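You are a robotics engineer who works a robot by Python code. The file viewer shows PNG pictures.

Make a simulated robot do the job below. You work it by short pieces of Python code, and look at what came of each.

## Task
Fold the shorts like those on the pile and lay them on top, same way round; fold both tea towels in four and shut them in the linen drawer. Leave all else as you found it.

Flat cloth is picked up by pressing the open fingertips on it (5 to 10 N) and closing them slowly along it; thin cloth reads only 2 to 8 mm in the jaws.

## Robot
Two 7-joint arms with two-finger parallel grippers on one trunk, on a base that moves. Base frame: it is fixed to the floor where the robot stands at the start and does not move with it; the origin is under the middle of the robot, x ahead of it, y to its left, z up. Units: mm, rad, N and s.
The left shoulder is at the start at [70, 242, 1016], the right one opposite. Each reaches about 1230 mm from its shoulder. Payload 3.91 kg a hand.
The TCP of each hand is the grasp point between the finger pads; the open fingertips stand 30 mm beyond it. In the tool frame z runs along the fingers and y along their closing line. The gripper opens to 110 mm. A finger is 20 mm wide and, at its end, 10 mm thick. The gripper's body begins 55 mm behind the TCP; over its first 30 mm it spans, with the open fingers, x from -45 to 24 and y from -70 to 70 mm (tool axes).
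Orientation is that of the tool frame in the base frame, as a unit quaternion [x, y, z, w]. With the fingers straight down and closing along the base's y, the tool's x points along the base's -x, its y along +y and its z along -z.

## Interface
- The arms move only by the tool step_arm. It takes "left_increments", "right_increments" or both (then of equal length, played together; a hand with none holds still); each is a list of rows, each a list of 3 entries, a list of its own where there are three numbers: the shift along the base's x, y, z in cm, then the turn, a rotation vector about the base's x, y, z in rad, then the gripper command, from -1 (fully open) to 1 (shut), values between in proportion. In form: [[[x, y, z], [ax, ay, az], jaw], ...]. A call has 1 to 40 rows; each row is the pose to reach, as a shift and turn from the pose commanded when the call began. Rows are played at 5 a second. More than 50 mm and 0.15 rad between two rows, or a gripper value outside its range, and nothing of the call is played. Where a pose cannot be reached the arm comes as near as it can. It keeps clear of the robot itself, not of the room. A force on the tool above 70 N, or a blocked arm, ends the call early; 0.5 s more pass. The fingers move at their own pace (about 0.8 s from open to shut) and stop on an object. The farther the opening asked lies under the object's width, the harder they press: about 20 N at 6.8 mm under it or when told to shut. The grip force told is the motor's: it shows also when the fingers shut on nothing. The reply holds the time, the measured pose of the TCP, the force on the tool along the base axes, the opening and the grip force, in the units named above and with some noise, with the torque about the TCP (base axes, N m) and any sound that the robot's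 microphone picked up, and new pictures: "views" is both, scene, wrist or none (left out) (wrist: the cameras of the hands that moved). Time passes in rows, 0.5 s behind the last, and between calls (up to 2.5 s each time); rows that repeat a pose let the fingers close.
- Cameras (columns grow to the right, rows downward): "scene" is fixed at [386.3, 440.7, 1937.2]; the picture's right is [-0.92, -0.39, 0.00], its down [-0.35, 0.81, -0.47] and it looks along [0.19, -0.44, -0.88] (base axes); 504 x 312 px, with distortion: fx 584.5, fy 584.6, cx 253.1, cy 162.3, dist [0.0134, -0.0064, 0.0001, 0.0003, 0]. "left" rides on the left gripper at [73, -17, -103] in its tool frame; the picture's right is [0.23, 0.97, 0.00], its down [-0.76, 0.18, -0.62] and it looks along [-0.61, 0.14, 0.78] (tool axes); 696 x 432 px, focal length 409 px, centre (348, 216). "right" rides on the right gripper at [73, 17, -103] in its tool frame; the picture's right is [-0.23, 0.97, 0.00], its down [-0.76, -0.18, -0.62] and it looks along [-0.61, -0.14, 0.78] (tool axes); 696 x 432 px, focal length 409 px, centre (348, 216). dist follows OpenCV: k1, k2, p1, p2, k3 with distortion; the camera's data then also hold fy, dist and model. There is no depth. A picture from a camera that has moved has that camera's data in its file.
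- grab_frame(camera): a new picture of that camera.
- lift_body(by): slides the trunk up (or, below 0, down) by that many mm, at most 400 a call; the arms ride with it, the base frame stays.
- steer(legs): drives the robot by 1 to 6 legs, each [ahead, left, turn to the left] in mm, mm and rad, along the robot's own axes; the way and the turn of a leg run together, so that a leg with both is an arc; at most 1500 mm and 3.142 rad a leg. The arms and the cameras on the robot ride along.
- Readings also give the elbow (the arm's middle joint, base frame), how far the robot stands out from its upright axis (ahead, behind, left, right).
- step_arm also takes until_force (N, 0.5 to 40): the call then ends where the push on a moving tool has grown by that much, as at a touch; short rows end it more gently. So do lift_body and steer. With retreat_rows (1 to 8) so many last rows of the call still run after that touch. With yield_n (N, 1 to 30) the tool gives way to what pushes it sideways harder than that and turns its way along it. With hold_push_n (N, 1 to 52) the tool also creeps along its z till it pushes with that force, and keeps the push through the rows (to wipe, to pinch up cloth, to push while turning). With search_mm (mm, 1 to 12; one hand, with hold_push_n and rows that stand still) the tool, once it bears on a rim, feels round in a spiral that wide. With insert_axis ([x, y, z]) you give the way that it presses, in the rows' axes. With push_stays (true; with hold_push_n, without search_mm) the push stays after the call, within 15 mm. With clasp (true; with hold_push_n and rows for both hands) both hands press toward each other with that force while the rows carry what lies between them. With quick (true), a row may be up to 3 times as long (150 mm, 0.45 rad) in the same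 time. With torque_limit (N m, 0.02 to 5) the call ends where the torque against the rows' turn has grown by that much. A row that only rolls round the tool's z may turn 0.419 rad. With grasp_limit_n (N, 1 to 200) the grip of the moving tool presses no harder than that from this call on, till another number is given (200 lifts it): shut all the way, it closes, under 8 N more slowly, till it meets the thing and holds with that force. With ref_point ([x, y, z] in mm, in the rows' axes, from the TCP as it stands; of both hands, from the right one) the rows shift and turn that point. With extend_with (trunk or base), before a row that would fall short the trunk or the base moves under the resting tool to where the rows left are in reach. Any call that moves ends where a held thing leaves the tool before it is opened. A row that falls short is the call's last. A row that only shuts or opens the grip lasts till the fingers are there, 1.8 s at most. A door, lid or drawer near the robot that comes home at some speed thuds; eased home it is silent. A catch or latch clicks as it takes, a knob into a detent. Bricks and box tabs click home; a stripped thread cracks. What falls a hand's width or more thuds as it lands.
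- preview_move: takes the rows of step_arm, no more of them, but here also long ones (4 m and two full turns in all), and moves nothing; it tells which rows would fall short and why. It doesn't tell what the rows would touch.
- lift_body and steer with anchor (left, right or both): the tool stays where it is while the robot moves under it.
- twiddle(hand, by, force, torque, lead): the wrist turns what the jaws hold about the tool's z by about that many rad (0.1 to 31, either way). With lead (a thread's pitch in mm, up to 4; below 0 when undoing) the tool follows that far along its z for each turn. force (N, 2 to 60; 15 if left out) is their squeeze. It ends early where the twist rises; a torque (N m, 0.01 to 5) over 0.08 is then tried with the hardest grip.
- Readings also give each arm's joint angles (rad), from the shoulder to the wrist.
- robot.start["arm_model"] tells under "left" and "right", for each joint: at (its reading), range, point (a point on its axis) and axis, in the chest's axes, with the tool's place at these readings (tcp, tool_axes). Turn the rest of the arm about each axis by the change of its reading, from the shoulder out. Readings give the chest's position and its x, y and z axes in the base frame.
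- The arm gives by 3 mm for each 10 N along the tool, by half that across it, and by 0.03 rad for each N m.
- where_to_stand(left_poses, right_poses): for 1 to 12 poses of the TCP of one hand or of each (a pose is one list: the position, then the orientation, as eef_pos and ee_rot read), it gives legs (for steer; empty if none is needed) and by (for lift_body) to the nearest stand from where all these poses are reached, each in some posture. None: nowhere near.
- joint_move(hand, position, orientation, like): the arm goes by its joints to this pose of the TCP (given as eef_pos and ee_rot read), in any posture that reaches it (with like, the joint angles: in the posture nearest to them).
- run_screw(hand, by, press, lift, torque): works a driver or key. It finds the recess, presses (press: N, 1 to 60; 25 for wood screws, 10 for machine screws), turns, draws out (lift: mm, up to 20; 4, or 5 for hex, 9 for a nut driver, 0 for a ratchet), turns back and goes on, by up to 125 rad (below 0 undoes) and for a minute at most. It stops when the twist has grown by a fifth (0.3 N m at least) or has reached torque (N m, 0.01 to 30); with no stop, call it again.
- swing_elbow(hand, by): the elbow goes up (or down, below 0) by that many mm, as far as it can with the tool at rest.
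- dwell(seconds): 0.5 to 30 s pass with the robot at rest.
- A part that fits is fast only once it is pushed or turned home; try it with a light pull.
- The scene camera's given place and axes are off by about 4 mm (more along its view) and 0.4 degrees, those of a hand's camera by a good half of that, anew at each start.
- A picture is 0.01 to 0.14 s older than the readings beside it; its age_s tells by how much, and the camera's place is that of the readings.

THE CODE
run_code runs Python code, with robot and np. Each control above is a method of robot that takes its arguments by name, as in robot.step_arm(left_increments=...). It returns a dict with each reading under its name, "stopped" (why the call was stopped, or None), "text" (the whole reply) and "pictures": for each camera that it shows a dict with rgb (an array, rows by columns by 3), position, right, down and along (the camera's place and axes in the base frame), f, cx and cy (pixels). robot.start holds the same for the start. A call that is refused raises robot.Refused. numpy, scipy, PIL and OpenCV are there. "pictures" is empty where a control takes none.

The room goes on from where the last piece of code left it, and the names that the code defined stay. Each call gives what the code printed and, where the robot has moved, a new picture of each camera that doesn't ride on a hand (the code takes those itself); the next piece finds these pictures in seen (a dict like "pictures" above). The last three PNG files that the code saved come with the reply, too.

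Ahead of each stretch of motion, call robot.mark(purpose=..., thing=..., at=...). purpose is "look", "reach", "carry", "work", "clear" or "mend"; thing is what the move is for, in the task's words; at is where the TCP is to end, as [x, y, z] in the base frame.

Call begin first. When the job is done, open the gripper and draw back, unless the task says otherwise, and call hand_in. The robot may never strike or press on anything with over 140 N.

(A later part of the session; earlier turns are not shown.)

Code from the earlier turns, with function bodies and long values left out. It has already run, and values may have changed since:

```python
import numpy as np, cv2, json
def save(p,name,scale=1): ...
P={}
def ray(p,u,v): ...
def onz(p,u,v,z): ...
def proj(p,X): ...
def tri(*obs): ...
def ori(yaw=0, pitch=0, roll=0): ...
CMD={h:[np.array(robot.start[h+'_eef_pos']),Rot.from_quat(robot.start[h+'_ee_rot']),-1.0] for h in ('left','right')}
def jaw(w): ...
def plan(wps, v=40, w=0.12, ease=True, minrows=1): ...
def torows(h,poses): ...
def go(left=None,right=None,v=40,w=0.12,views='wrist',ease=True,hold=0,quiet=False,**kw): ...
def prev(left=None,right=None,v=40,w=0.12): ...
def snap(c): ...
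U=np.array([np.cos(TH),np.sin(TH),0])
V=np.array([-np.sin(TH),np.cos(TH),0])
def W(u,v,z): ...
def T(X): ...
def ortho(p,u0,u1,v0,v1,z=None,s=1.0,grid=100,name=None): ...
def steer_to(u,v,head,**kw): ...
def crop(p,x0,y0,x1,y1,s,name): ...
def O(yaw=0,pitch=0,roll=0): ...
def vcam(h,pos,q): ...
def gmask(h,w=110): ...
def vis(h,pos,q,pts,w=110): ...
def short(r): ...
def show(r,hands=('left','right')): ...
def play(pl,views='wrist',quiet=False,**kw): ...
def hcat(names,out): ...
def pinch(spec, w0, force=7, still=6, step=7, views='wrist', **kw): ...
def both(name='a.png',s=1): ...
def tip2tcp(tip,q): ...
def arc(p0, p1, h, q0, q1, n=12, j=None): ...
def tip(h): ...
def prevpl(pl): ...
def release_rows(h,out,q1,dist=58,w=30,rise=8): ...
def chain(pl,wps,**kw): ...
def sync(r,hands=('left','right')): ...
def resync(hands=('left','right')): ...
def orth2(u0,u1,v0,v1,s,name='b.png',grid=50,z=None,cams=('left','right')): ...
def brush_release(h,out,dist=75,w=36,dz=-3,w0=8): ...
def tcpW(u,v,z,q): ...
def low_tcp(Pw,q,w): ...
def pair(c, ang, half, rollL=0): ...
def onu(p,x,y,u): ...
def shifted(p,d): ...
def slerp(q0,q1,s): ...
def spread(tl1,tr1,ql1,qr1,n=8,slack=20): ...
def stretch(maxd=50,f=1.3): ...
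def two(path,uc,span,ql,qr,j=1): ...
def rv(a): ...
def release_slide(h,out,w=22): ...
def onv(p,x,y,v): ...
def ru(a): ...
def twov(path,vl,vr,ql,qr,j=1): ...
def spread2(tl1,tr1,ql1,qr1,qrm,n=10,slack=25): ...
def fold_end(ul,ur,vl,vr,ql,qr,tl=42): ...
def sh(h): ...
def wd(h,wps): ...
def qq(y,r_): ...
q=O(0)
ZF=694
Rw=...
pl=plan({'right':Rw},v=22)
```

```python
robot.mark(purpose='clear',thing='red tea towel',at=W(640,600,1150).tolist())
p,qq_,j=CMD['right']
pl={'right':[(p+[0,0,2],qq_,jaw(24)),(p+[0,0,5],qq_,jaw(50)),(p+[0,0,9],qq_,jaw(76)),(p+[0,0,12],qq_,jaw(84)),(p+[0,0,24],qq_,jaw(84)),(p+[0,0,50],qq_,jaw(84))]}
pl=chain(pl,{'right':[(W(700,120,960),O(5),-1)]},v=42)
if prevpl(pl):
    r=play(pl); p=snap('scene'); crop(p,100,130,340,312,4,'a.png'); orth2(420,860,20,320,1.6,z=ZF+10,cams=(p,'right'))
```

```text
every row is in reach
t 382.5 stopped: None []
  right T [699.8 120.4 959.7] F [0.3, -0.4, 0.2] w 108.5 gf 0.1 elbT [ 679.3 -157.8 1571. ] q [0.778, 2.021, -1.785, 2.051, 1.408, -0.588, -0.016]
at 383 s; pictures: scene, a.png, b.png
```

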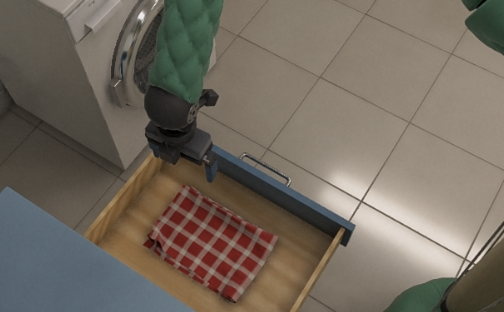

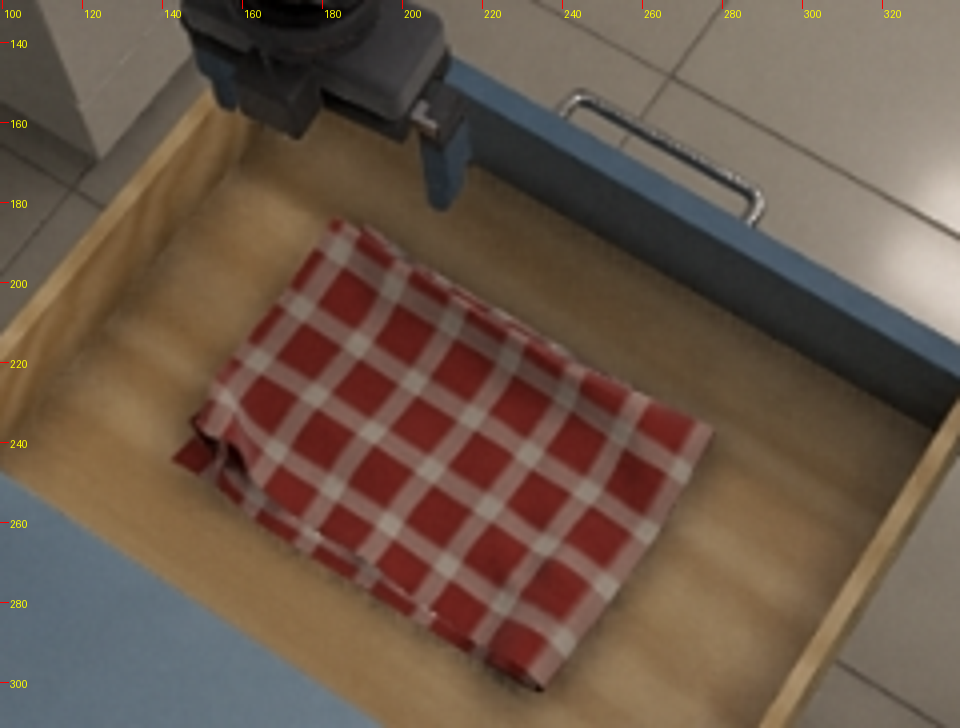

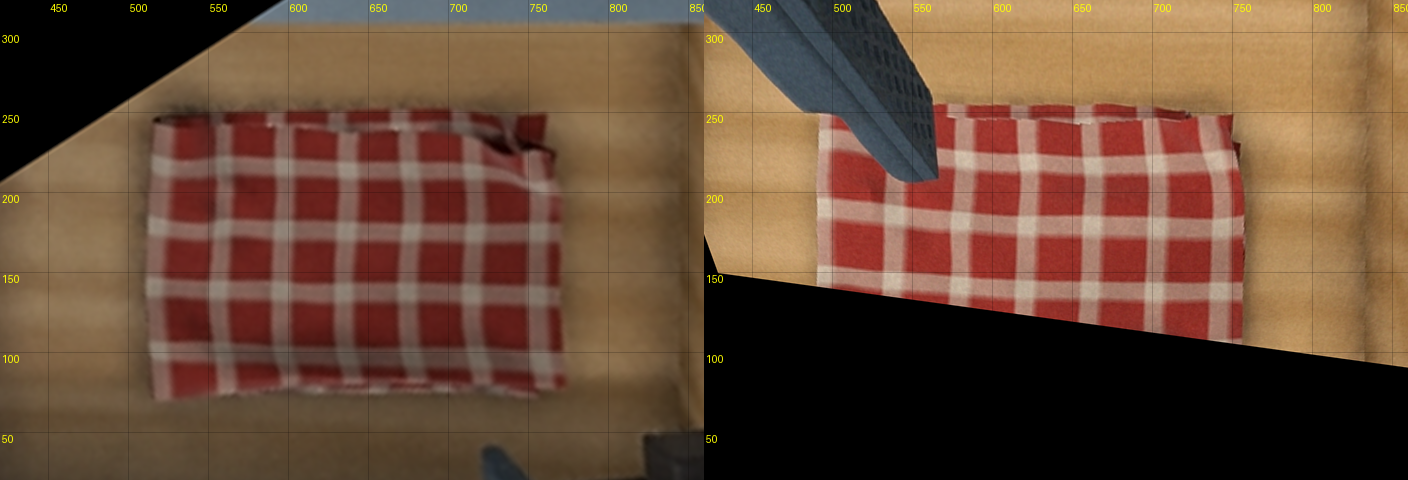

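```python
robot.mark(purpose='reach',thing='yellow tea towel',at=W(590,770,1070).tolist())
pl=plan({'right':[(W(680,330,1040),O(10),-1),(W(600,750,1080),O(13,5),-1)],'left':[(W(0,520,1140),O(-75,40),-1),(W(200,700,1090),O(-80,22),-1)]},v=44)
if prevpl(pl):
    r=play(pl); resync(); save(P['right'],'a.png',2); crop(P['left'],200,60,520,300,4,'b.png'); orth2(440,800,760,1020,2,name='c.png',z=835,grid=20)
```

```text
every row is in reach
t 387.1 stopped: None []
  right T [ 600.5  751.4 1079.6] F [-0.1, -0.2, -0.1] w 108.5 gf 0.1 elbT [ 654.   227.4 1331. ] q [1.122, 1.14, -1.208, 1.356, 1.396, -1.395, -0.037]
  left T [ 198.6  699.8 1090.5] F [-0.2, -0.1, -0.1] w 108.5 gf 0.1 elbT [-301.6  529.8 1501. ] q [1.737, 0.051, -2.093, 1.473, 1.848, -0.693, -0.096]
resync left [-1.4  0.   0.5] 0.007
resync right [ 0.7  1.3 -0.4] 0.006
at 387 s; pictures: scene, a.png, b.png, c.png
```

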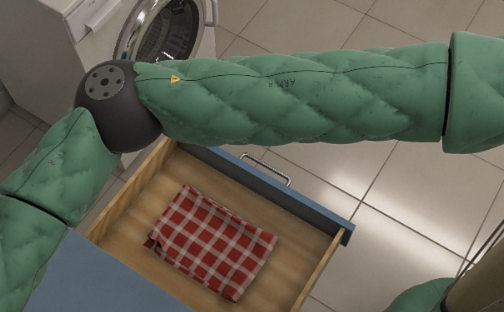

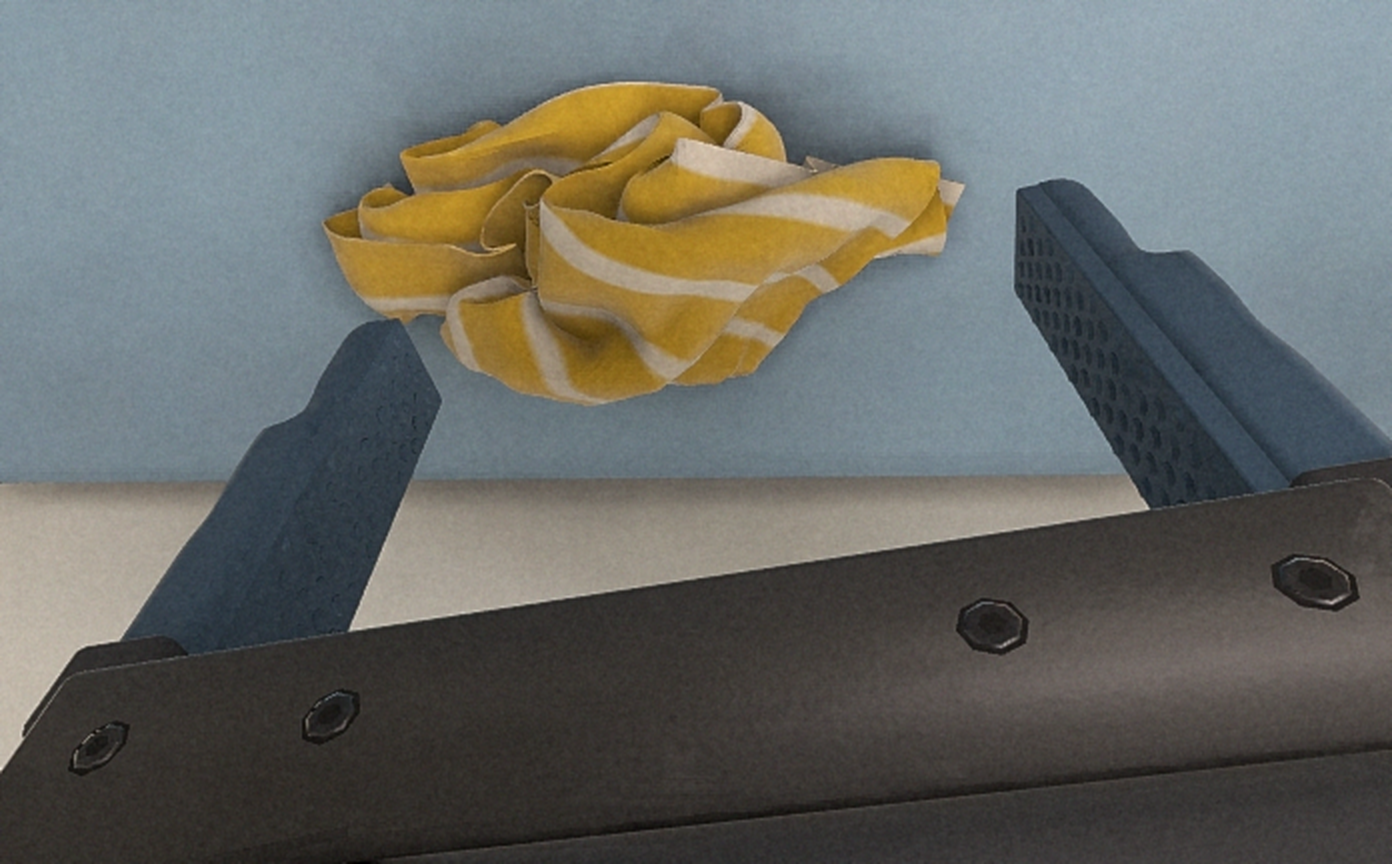

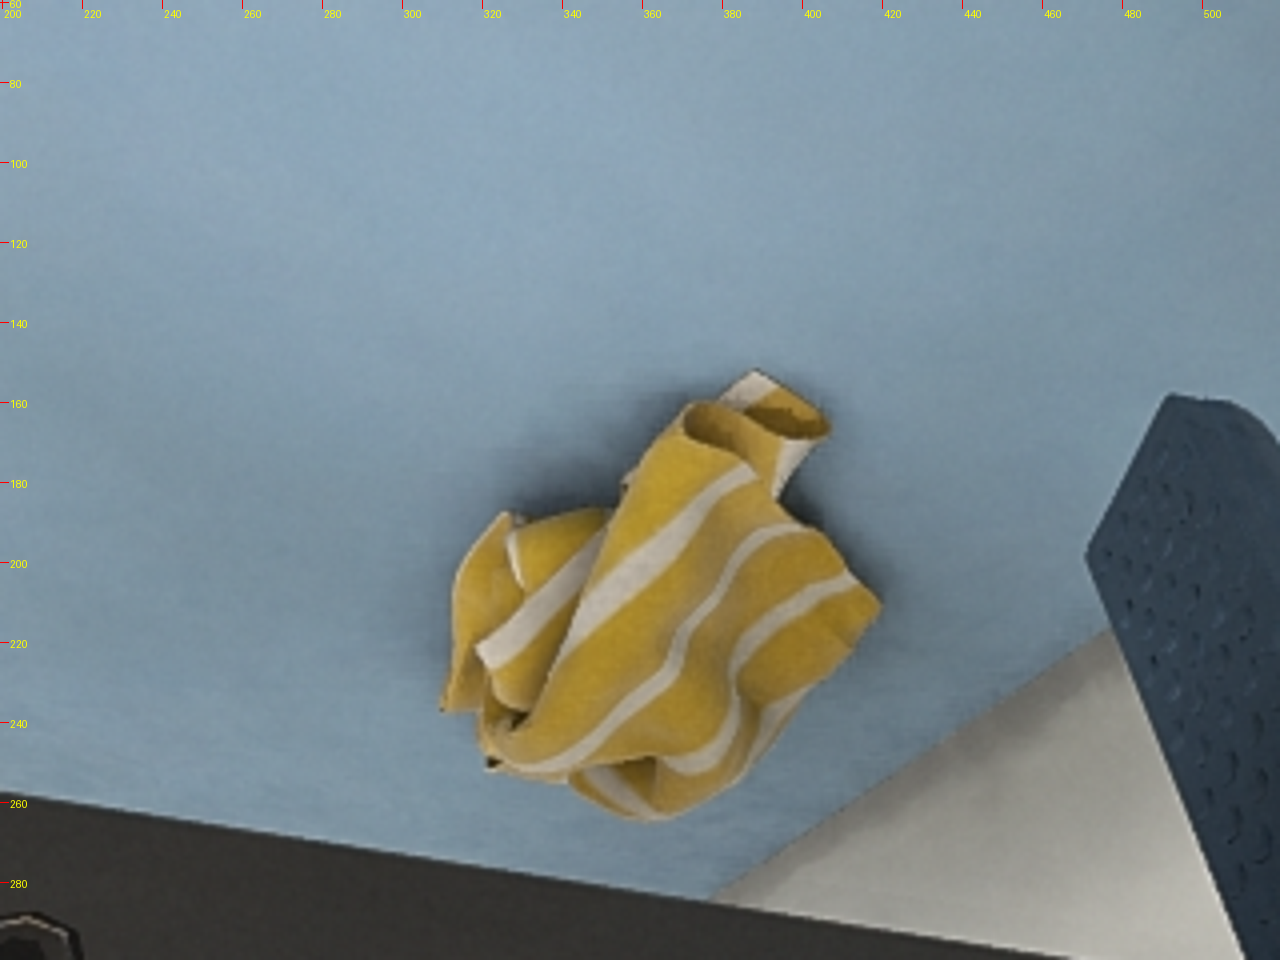

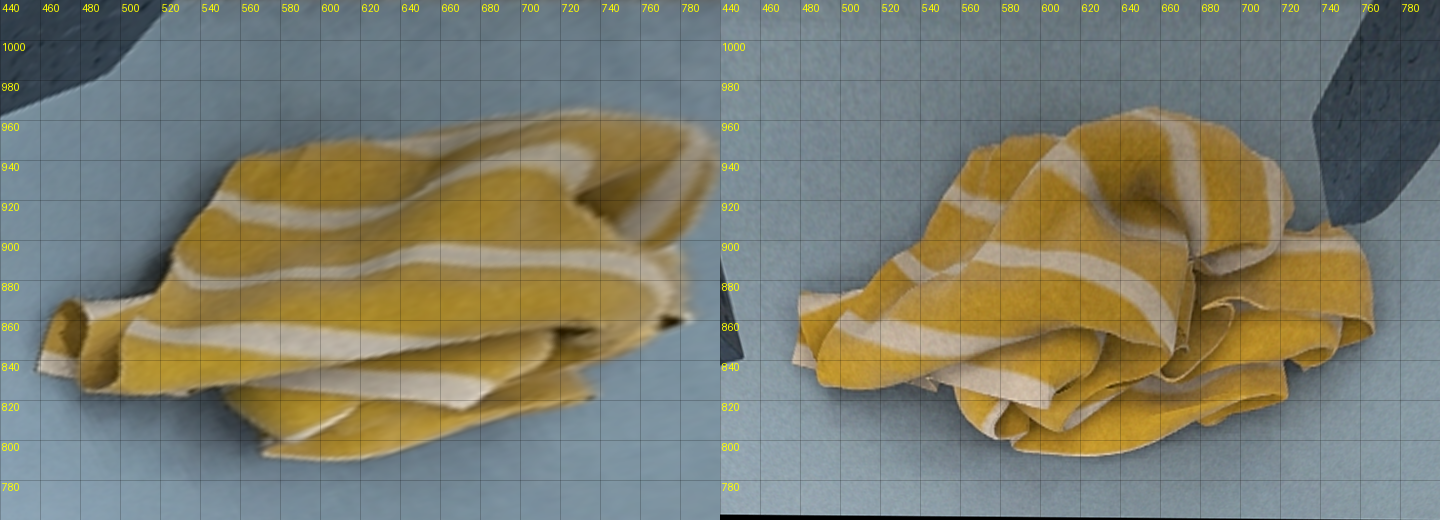

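```python
q=O(20)
robot.mark(purpose='reach',thing='yellow tea towel',at=tcpW(473,840,822,q).tolist())
pl=plan({'right':[(tcpW(490,830,920,q),q,jaw(20)),(tcpW(470,828,868,q),q,1)],'left':[(W(170,690,1080),O(-85,15),-1),(W(150,690,1075),O(-88,12),-1)]},v=40)
if prevpl(pl):
    for h in pl: pl[h]+=[pl[h][-1]]
    r=play(pl); both(); orth2(420,560,780,920,4.5,z=825,grid=20)
```

```text
every row is in reach
t 390.3 stopped: None []
  right T [470.  827.6 898.5] F [0.4, -0.4, -0.2] w 0.0 gf 15.6 elbT [ 545.2  341.7 1244. ] q [1.058, 0.81, -1.307, 1.065, 1.316, -1.292, -0.108]
  left T [ 149.4  689.1 1075.4] F [-0.3, 0.1, 0.4] w 108.5 gf 0.0 elbT [-310.4  528.2 1511. ] q [1.756, 0.065, -2.129, 1.501, 1.866, -0.84, -0.241]
at 390 s; pictures: scene, a.png, b.png
```

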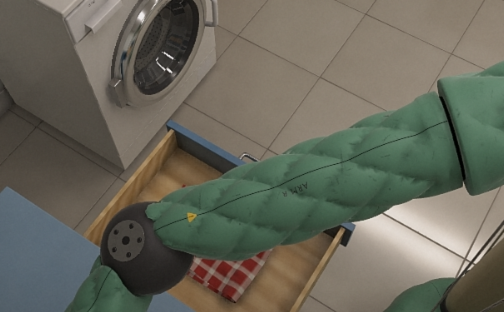

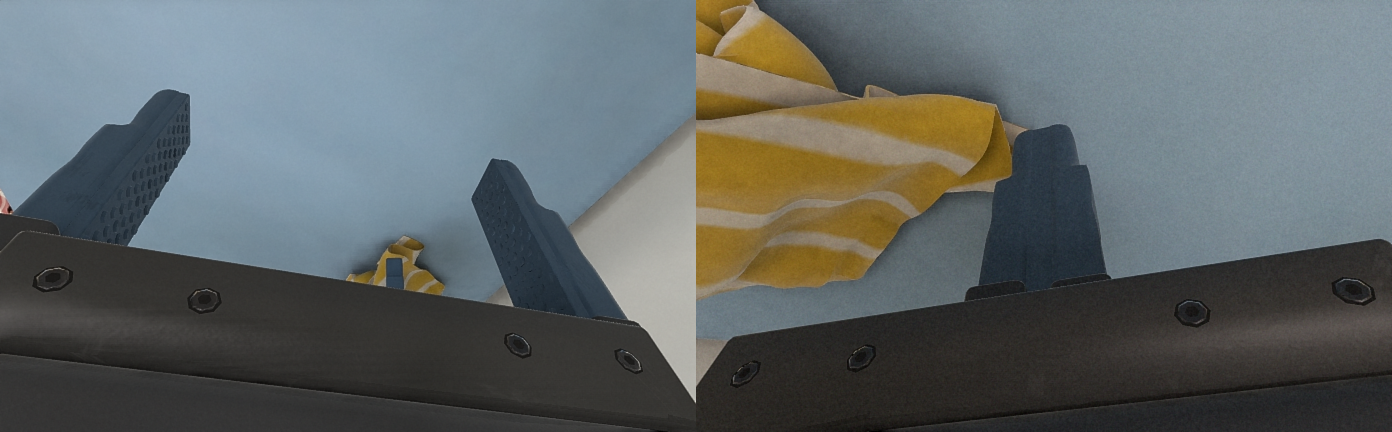

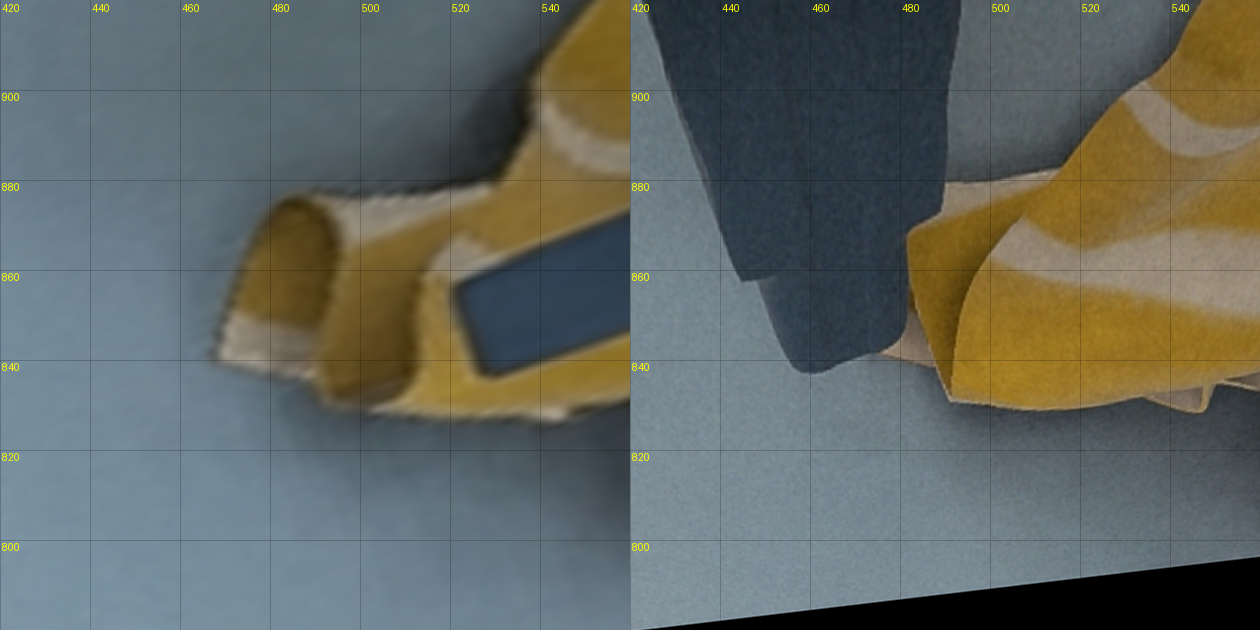

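```python
for c in ('left','right','scene'): snap(c)
both('a.png')
orth2(300,850,600,1040,1.3,'b.png',z=824)
crop(P['scene'],0,0,504,312,2.5,'c.png')
print(T(tip('right')),T(tip('left')),CMD['right'][2],CMD['left'][2])
```

```text
[470. 828. 868.] [ 156.2  690.2 1045.7] 1.0 -1.0
at 390 s; pictures: a.png, b.png, c.png
```

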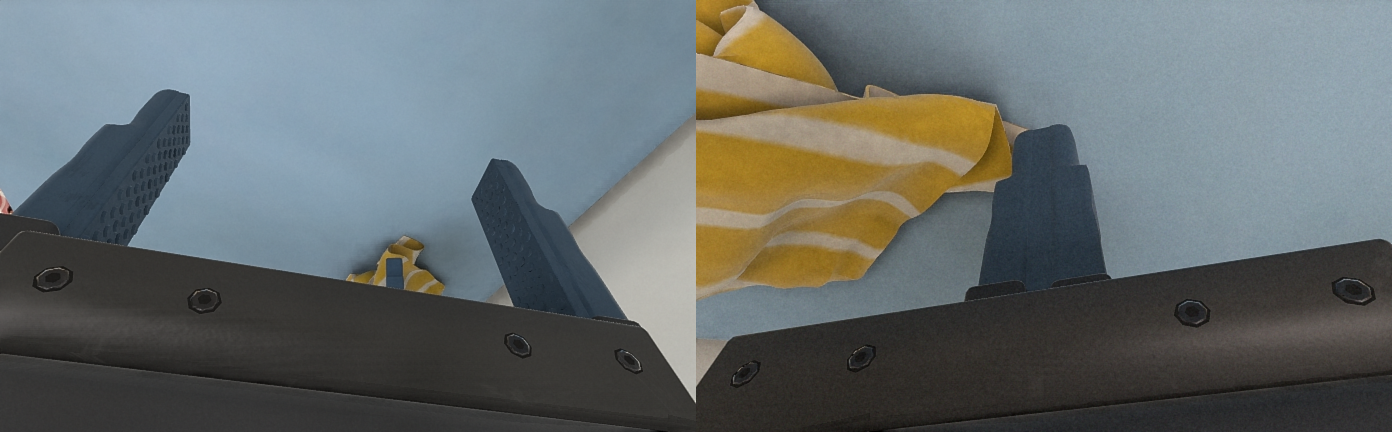

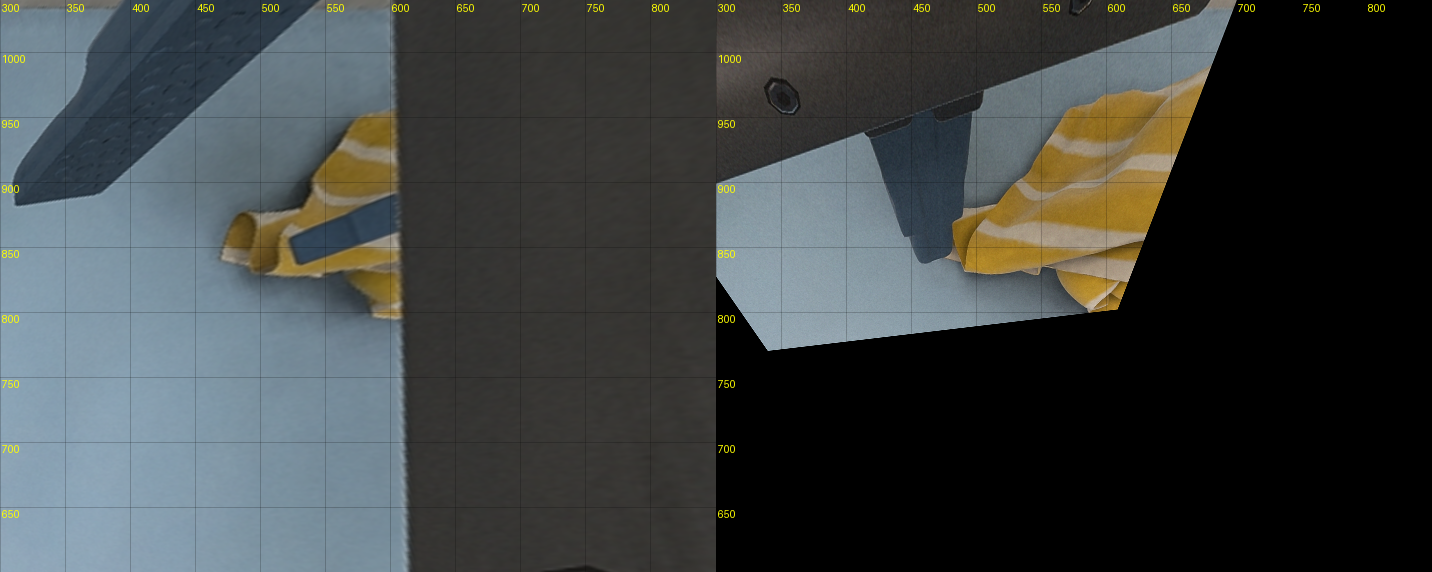

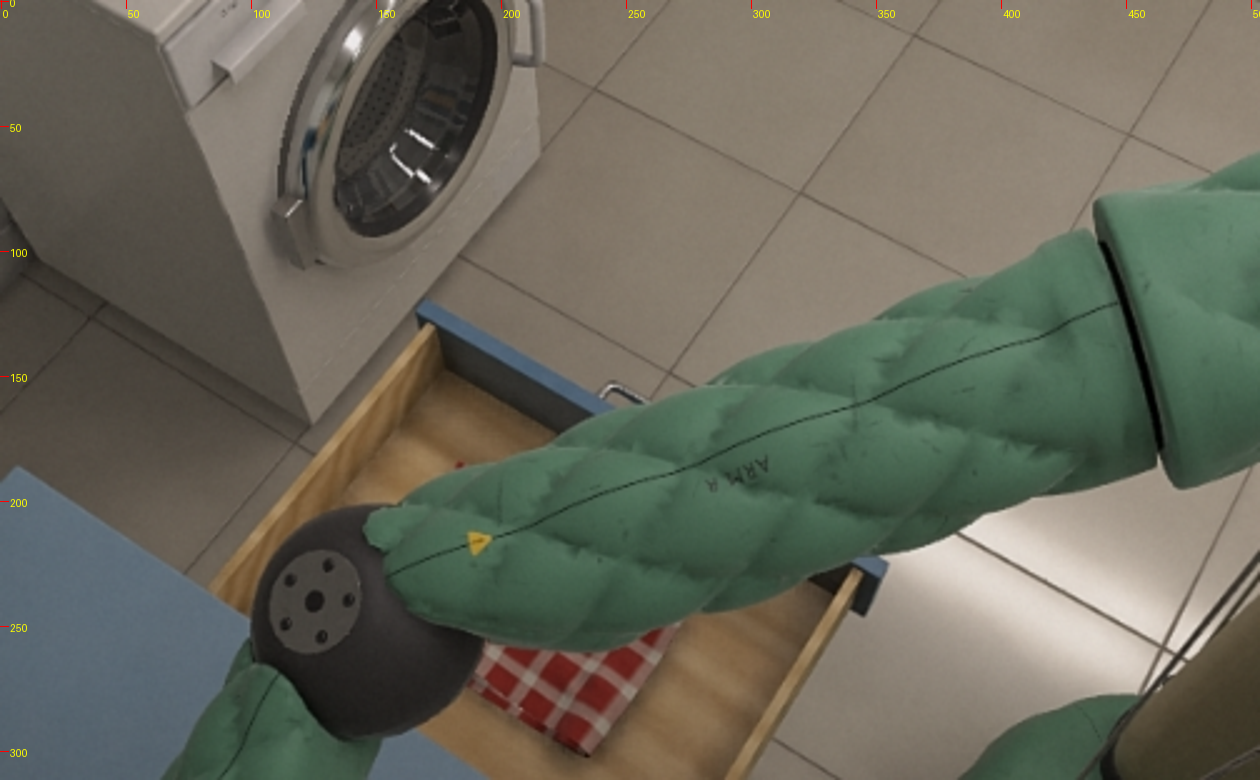

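```python
crop(P['left'],340,220,460,300,8,'a.png')
crop(P['right'],160,60,420,260,4,'b.png')
print(T(P['left']['position']),T(P['right']['position']))
```

```text
[  58.4  668.4 1161.3] [ 479.   753.6 1001. ]
at 390 s; pictures: a.png, b.png
```

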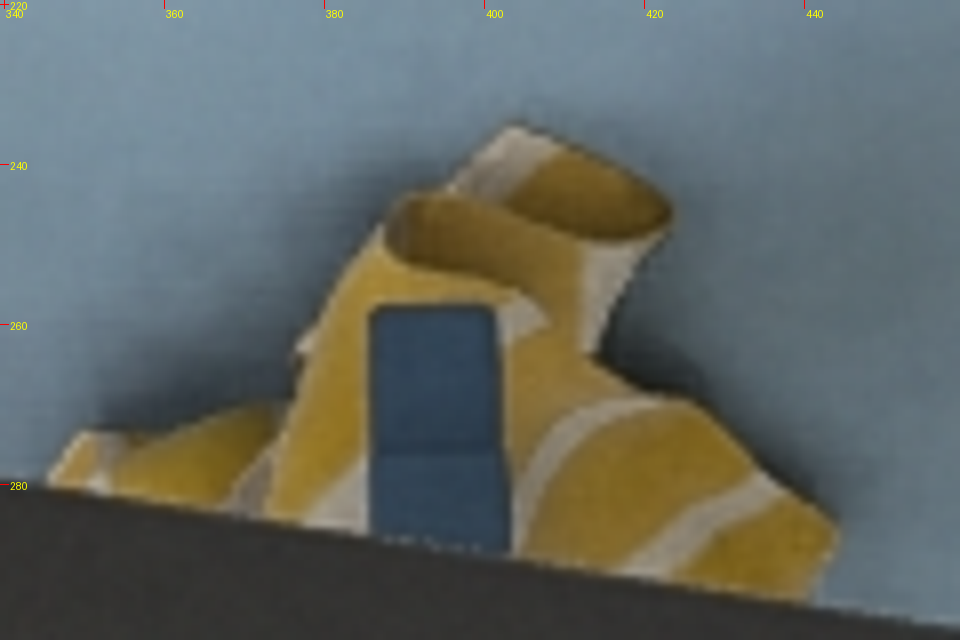

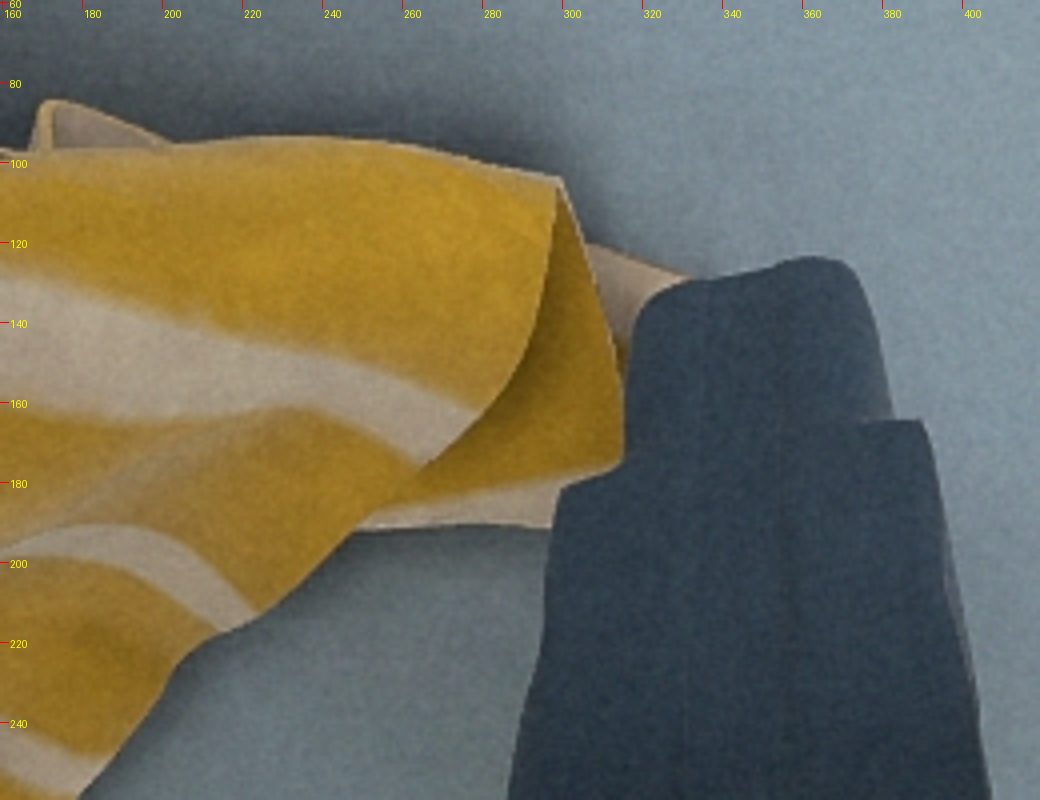

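```python
q=O(20)
robot.mark(purpose='work',thing='yellow tea towel corner',at=list(map(float,tcpW(380,720,821.3,q))))
r=go(right=[(tcpW(472,842,845,q),q,1),(tcpW(473,843,821.3,q),q,1)],v=16,hold=1,views='wrist')
both('a.png')
```

```text
t 391.9 stopped: None []
  right T [473.  842.2 852. ] F [0.1, -0.3, 0.7] w 0.0 gf 16.0 elbT [ 512.6  360.5 1220. ] q [1.03, 0.733, -1.297, 0.918, 1.311, -1.244, -0.18]
at 392 s; pictures: scene, a.png
```

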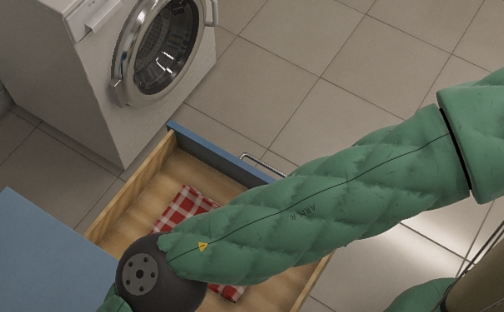

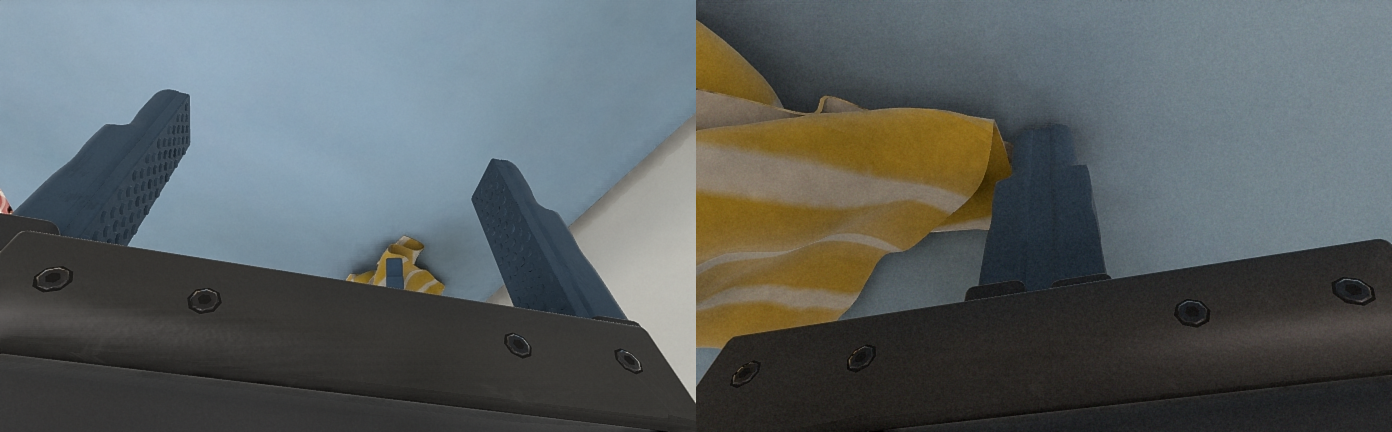

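```python
q=O(20)
pl={'right':[tuple(CMD['right'])]*4}
pl=chain(pl,{'right':[(tcpW(380,720,821.3,q),q,1)]},v=16)
r=play(pl,hold_push_n=5)
snap('left'); both('a.png')
```

```text
t 395.5 stopped: None []
  right T [380.4 719.8 851.6] F [1.3, 0.4, 4.5] w 0.0 gf 16.1 elbT [ 580.8  281.9 1217. ] q [0.911, 0.906, -1.3, 1.428, 1.196, -1.25, 0.175]
at 396 s; pictures: scene, a.png
```

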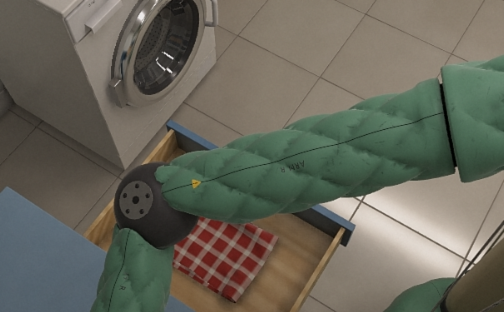

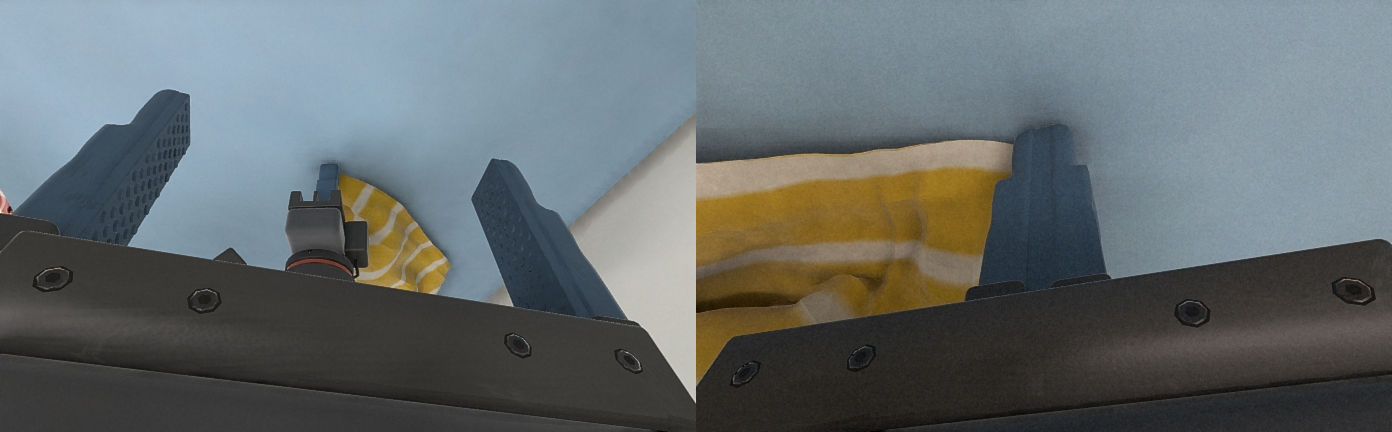

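```python
orth2(300,650,620,1000,1.8,'b.png',z=824)
crop(P['left'],280,140,470,310,5,'a.png')
```

```text
at 396 s; pictures: b.png, a.png
```

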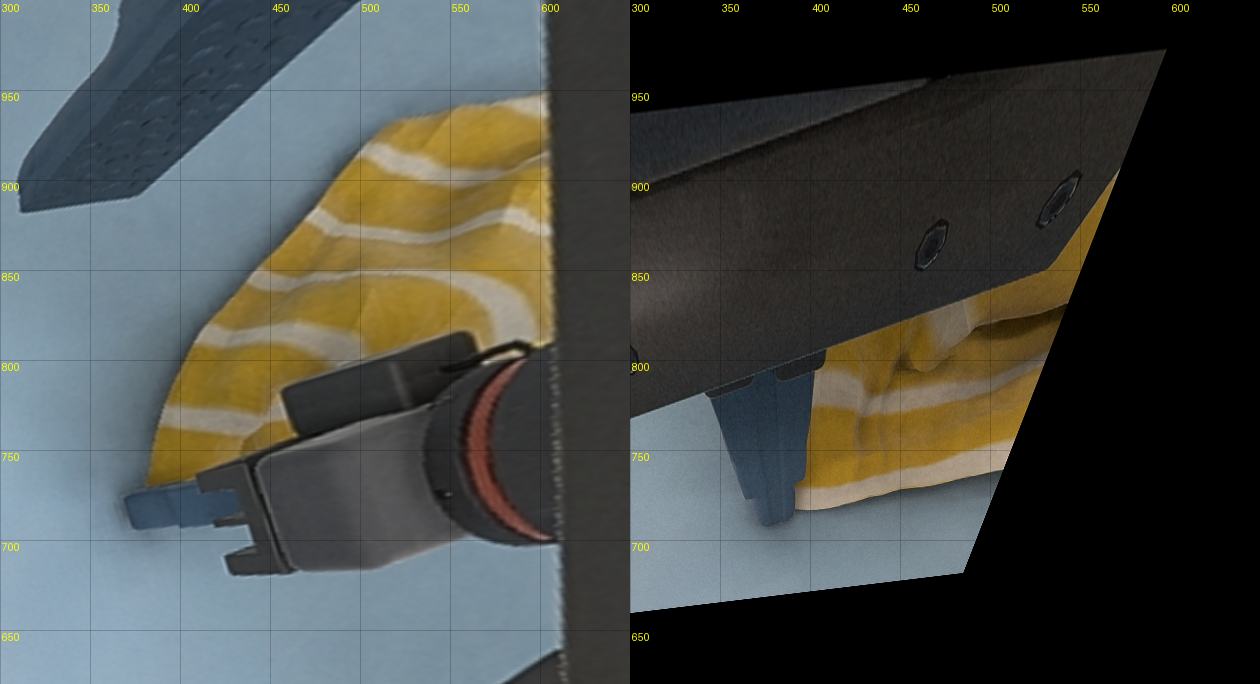

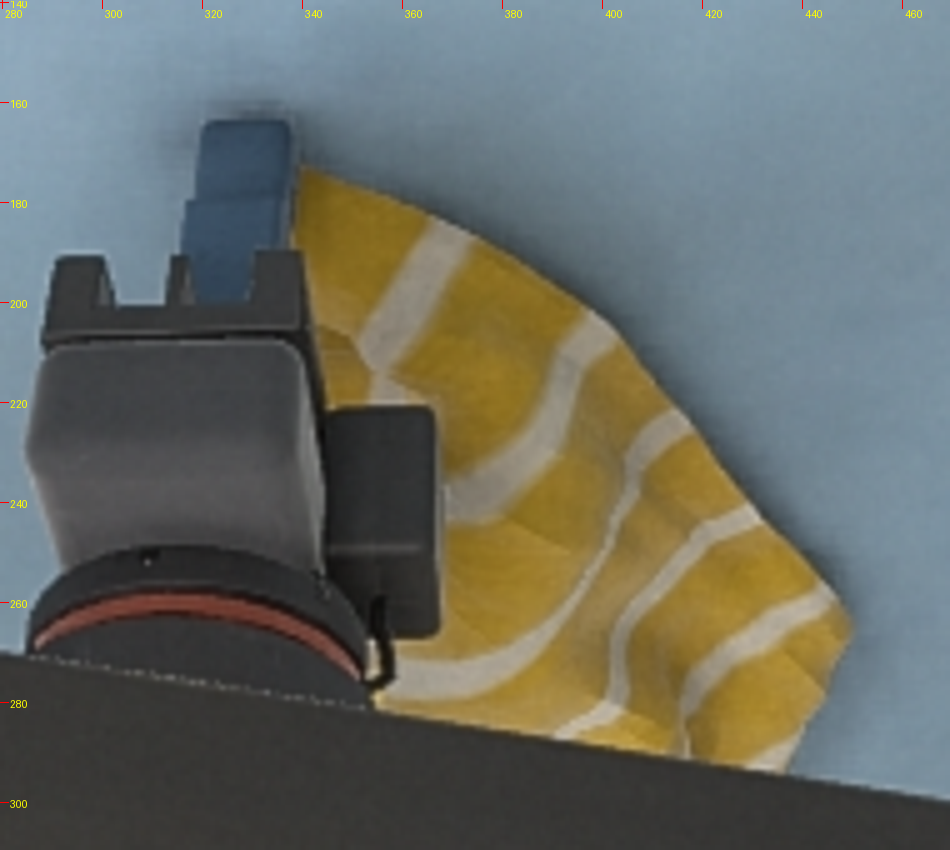

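```python
q0=O(20); q=O(47)
robot.mark(purpose='reach',thing='yellow tea towel corner',at=list(map(float,tcpW(405,743,822,q))))
r=go(right=[(tcpW(381,721,836,q0),q0,1),(tcpW(403,741,860,q),q,jaw(52))],v=20,w=0.12,hold=2)
snap('left'); 
orth2(330,500,670,830,4,'b.png',z=823,grid=20); both('a.png')
resync(('right',))
```

```text
t 397.5 stopped: None []
  right T [402.9 740.5 889. ] F [0.1, -0.2, 0.2] w 52.4 gf 0.0 elbT [ 585.7  288.8 1238. ] q [0.969, 0.92, -1.306, 1.403, 1.243, -1.292, -0.342]
   left_mean force : [-0.18, -0.01, 0.21]
   right_mean force : [0.1, -0.1, 0.21]
resync right [-0.2 -0.5 -1. ] 0.004
at 398 s; pictures: scene, b.png, a.png
```

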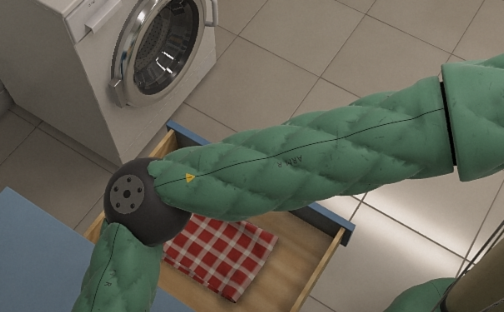

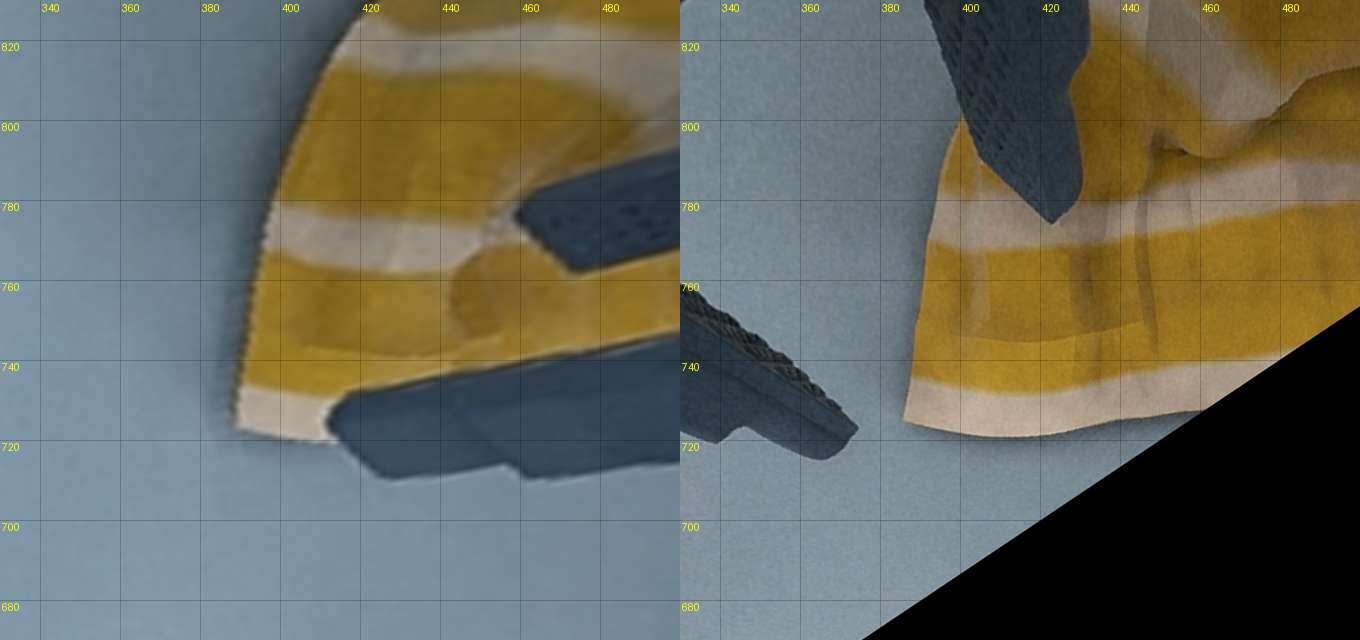

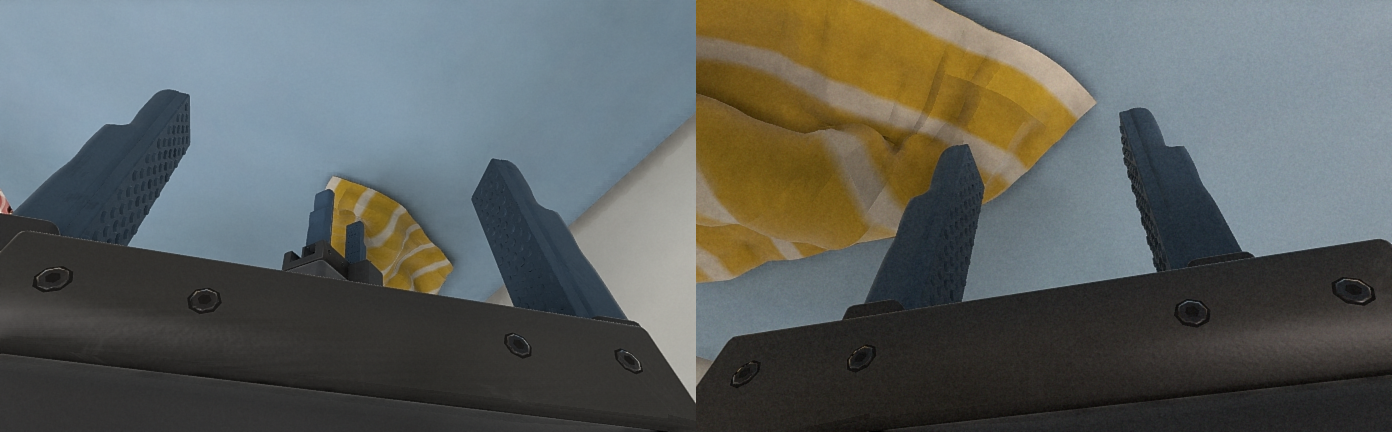

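```python
q=O(41); e=np.array([np.cos(np.radians(41)),np.sin(np.radians(41))])
c=np.array([387,724])+e*(11+26); print(c)
r=go(right=[(tcpW(c[0],c[1],838,q),q,jaw(52)),(tcpW(c[0],c[1],822,q),q,jaw(52))],v=14,views=None)
d=U*e[0]+V*e[1]
robot.mark(purpose='work',thing='yellow tea towel corner',at=list(map(float,CMD['right'][0])))
r=pinch({'right':d*0.3},52,force=7,still=4,step=6)
snap('left'); both('a.png')
```

```text
[414.9 748.3]
t 398.9 stopped: None []
  right T [415.  748.7 851.8] F [-0.1, 0.2, 2.2] w 52.4 gf 0.0 elbT [ 574.3  296.  1224. ] q [0.951, 0.887, -1.319, 1.314, 1.248, -1.236, -0.288]
t 403.4 stopped: None []
  right T [420.3 753.  851.6] F [-1.2, -0.5, 7.0] w 2.7 gf 20.5 elbT [ 572.   297.6 1223. ] q [0.949, 0.881, -1.314, 1.293, 1.25, -1.234, -0.304]
   left_mean force : [-0.2, -0.1, 0.26]
   right_mean force : [-0.66, -1.04, 6.91]
at 403 s; pictures: scene, a.png
```

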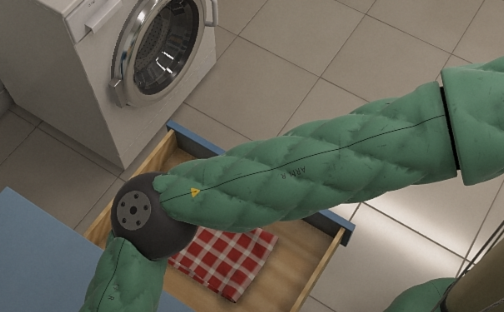

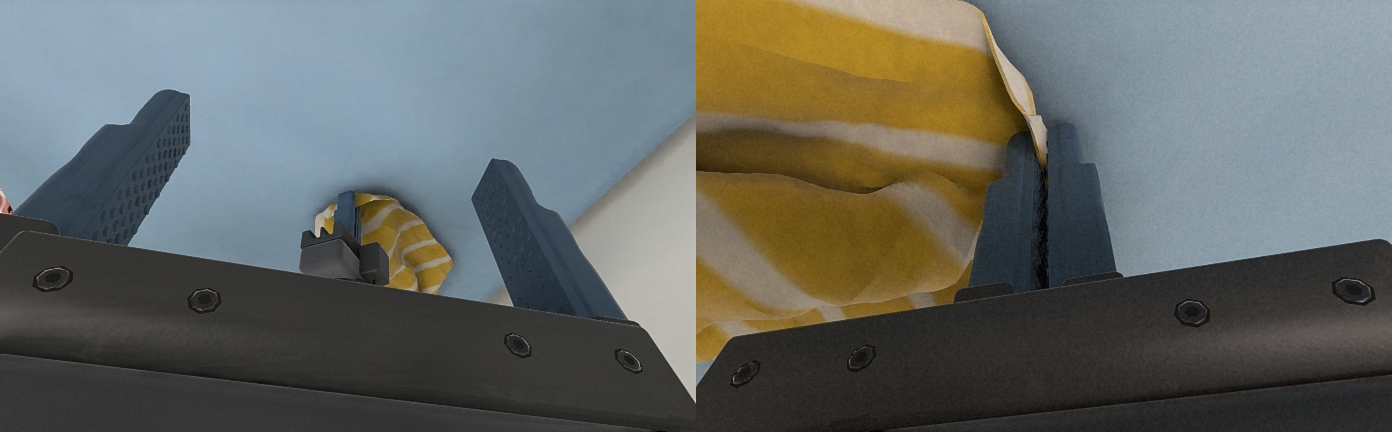

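```python
qa=O(35,3); qb=O(18,9); qc=O(0,15)
Rw=[(tcpW(425,757,900,O(41)),O(41),1),(tcpW(420,765,1120,qa),qa,1),(tcpW(300,770,1400,qb),qb,1),(tcpW(100,770,1530,qc),qc,1)]
Lw=[(W(120,670,1080),O(-85,17),-1),(W(-20,590,1090),O(-70,33),-1),(W(-150,510,1090),O(-55,52),-1),(W(-210,470,1090),O(-48,62),-1)]
pl=plan({'left':Lw,'right':Rw},v=36)
ok=prevpl(pl); print(wd('left',Lw)); print(wd('right',Rw))
if ok:
    robot.mark(purpose='carry',thing='yellow tea towel',at=list(map(float,Rw[-1][0])))
    for h in pl: pl[h]+=[pl[h][-1]]*3
    r=play(pl); both('a.png')
```

```text
every row is in reach
[778, 737, 696, 657, 620, 582, 546, 514, 486, 461, 441]
[870, 858, 845, 833, 823, 814, 807, 801, 792, 784, 779, 774, 772, 772, 773, 775, 772, 771, 772, 775, 780, 787]
t 410.4 stopped: None []
  left T [-209.9  469.6 1090.6] F [0.2, -1.4, -0.8] w 108.5 gf 0.0 elbT [-793.4  208.3 1323. ] q [1.131, 1.178, -1.756, 2.433, -0.009, -0.539, 1.178]
  right T [  99.8  762.4 1557.7] F [-0.2, -0.2, -0.1] w 2.7 gf 19.8 elbT [ 475.2  425.1 1560. ] q [1.841, 0.648, -1.353, 1.597, 1.581, -1.792, 0.944]
   left_mean force : [0.12, -1.39, -0.64]
   right_mean force : [-0.03, -0.23, -0.14]
at 411 s; pictures: scene, a.png
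```

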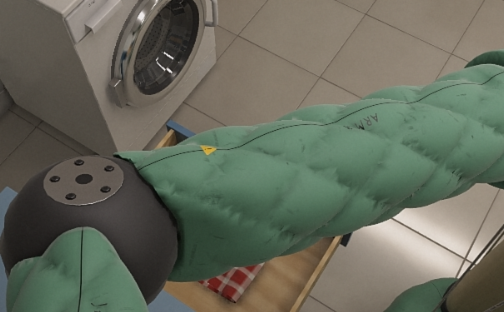

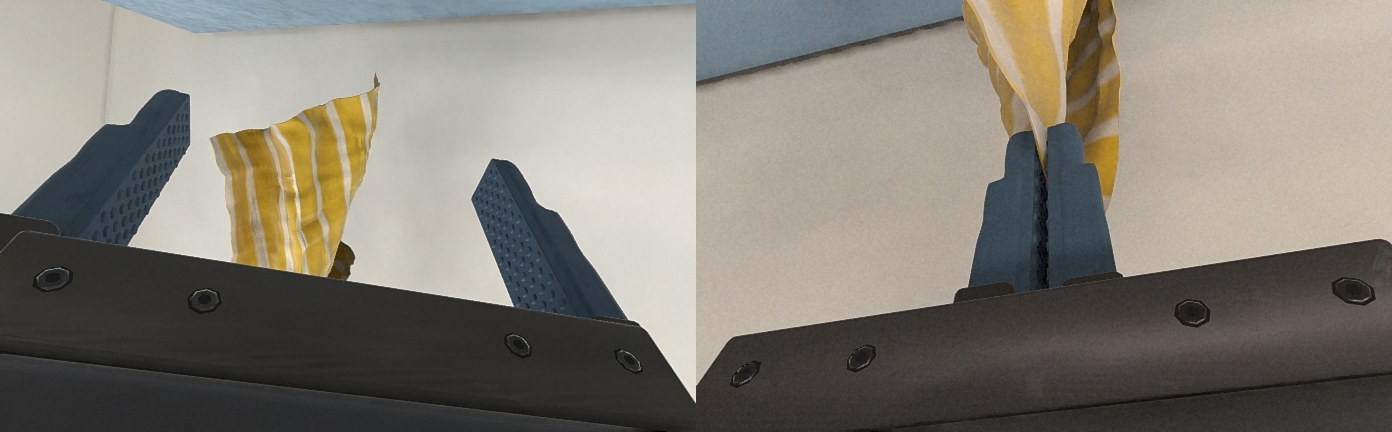

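```python
p0=P['left']; v1=snap('left'); snap('right')
crop(v1,170,50,420,300,4,'a.png'); crop(p0,170,50,420,300,4,'b.png')
for vv in (700,730,770):
    print(T(onv(v1,211,135,vv)), T(onv(v1,376,74,vv+120)))
```

```text
[ 151.2  736.  1098.3] [-56.9 822.2 973. ]
[ 197.2  774.3 1100.4] [-37.2 856.  966.1]
[ 258.6  825.4 1103.2] [-10.9 901.  956.9]
at 414 s; pictures: a.png, b.png
```

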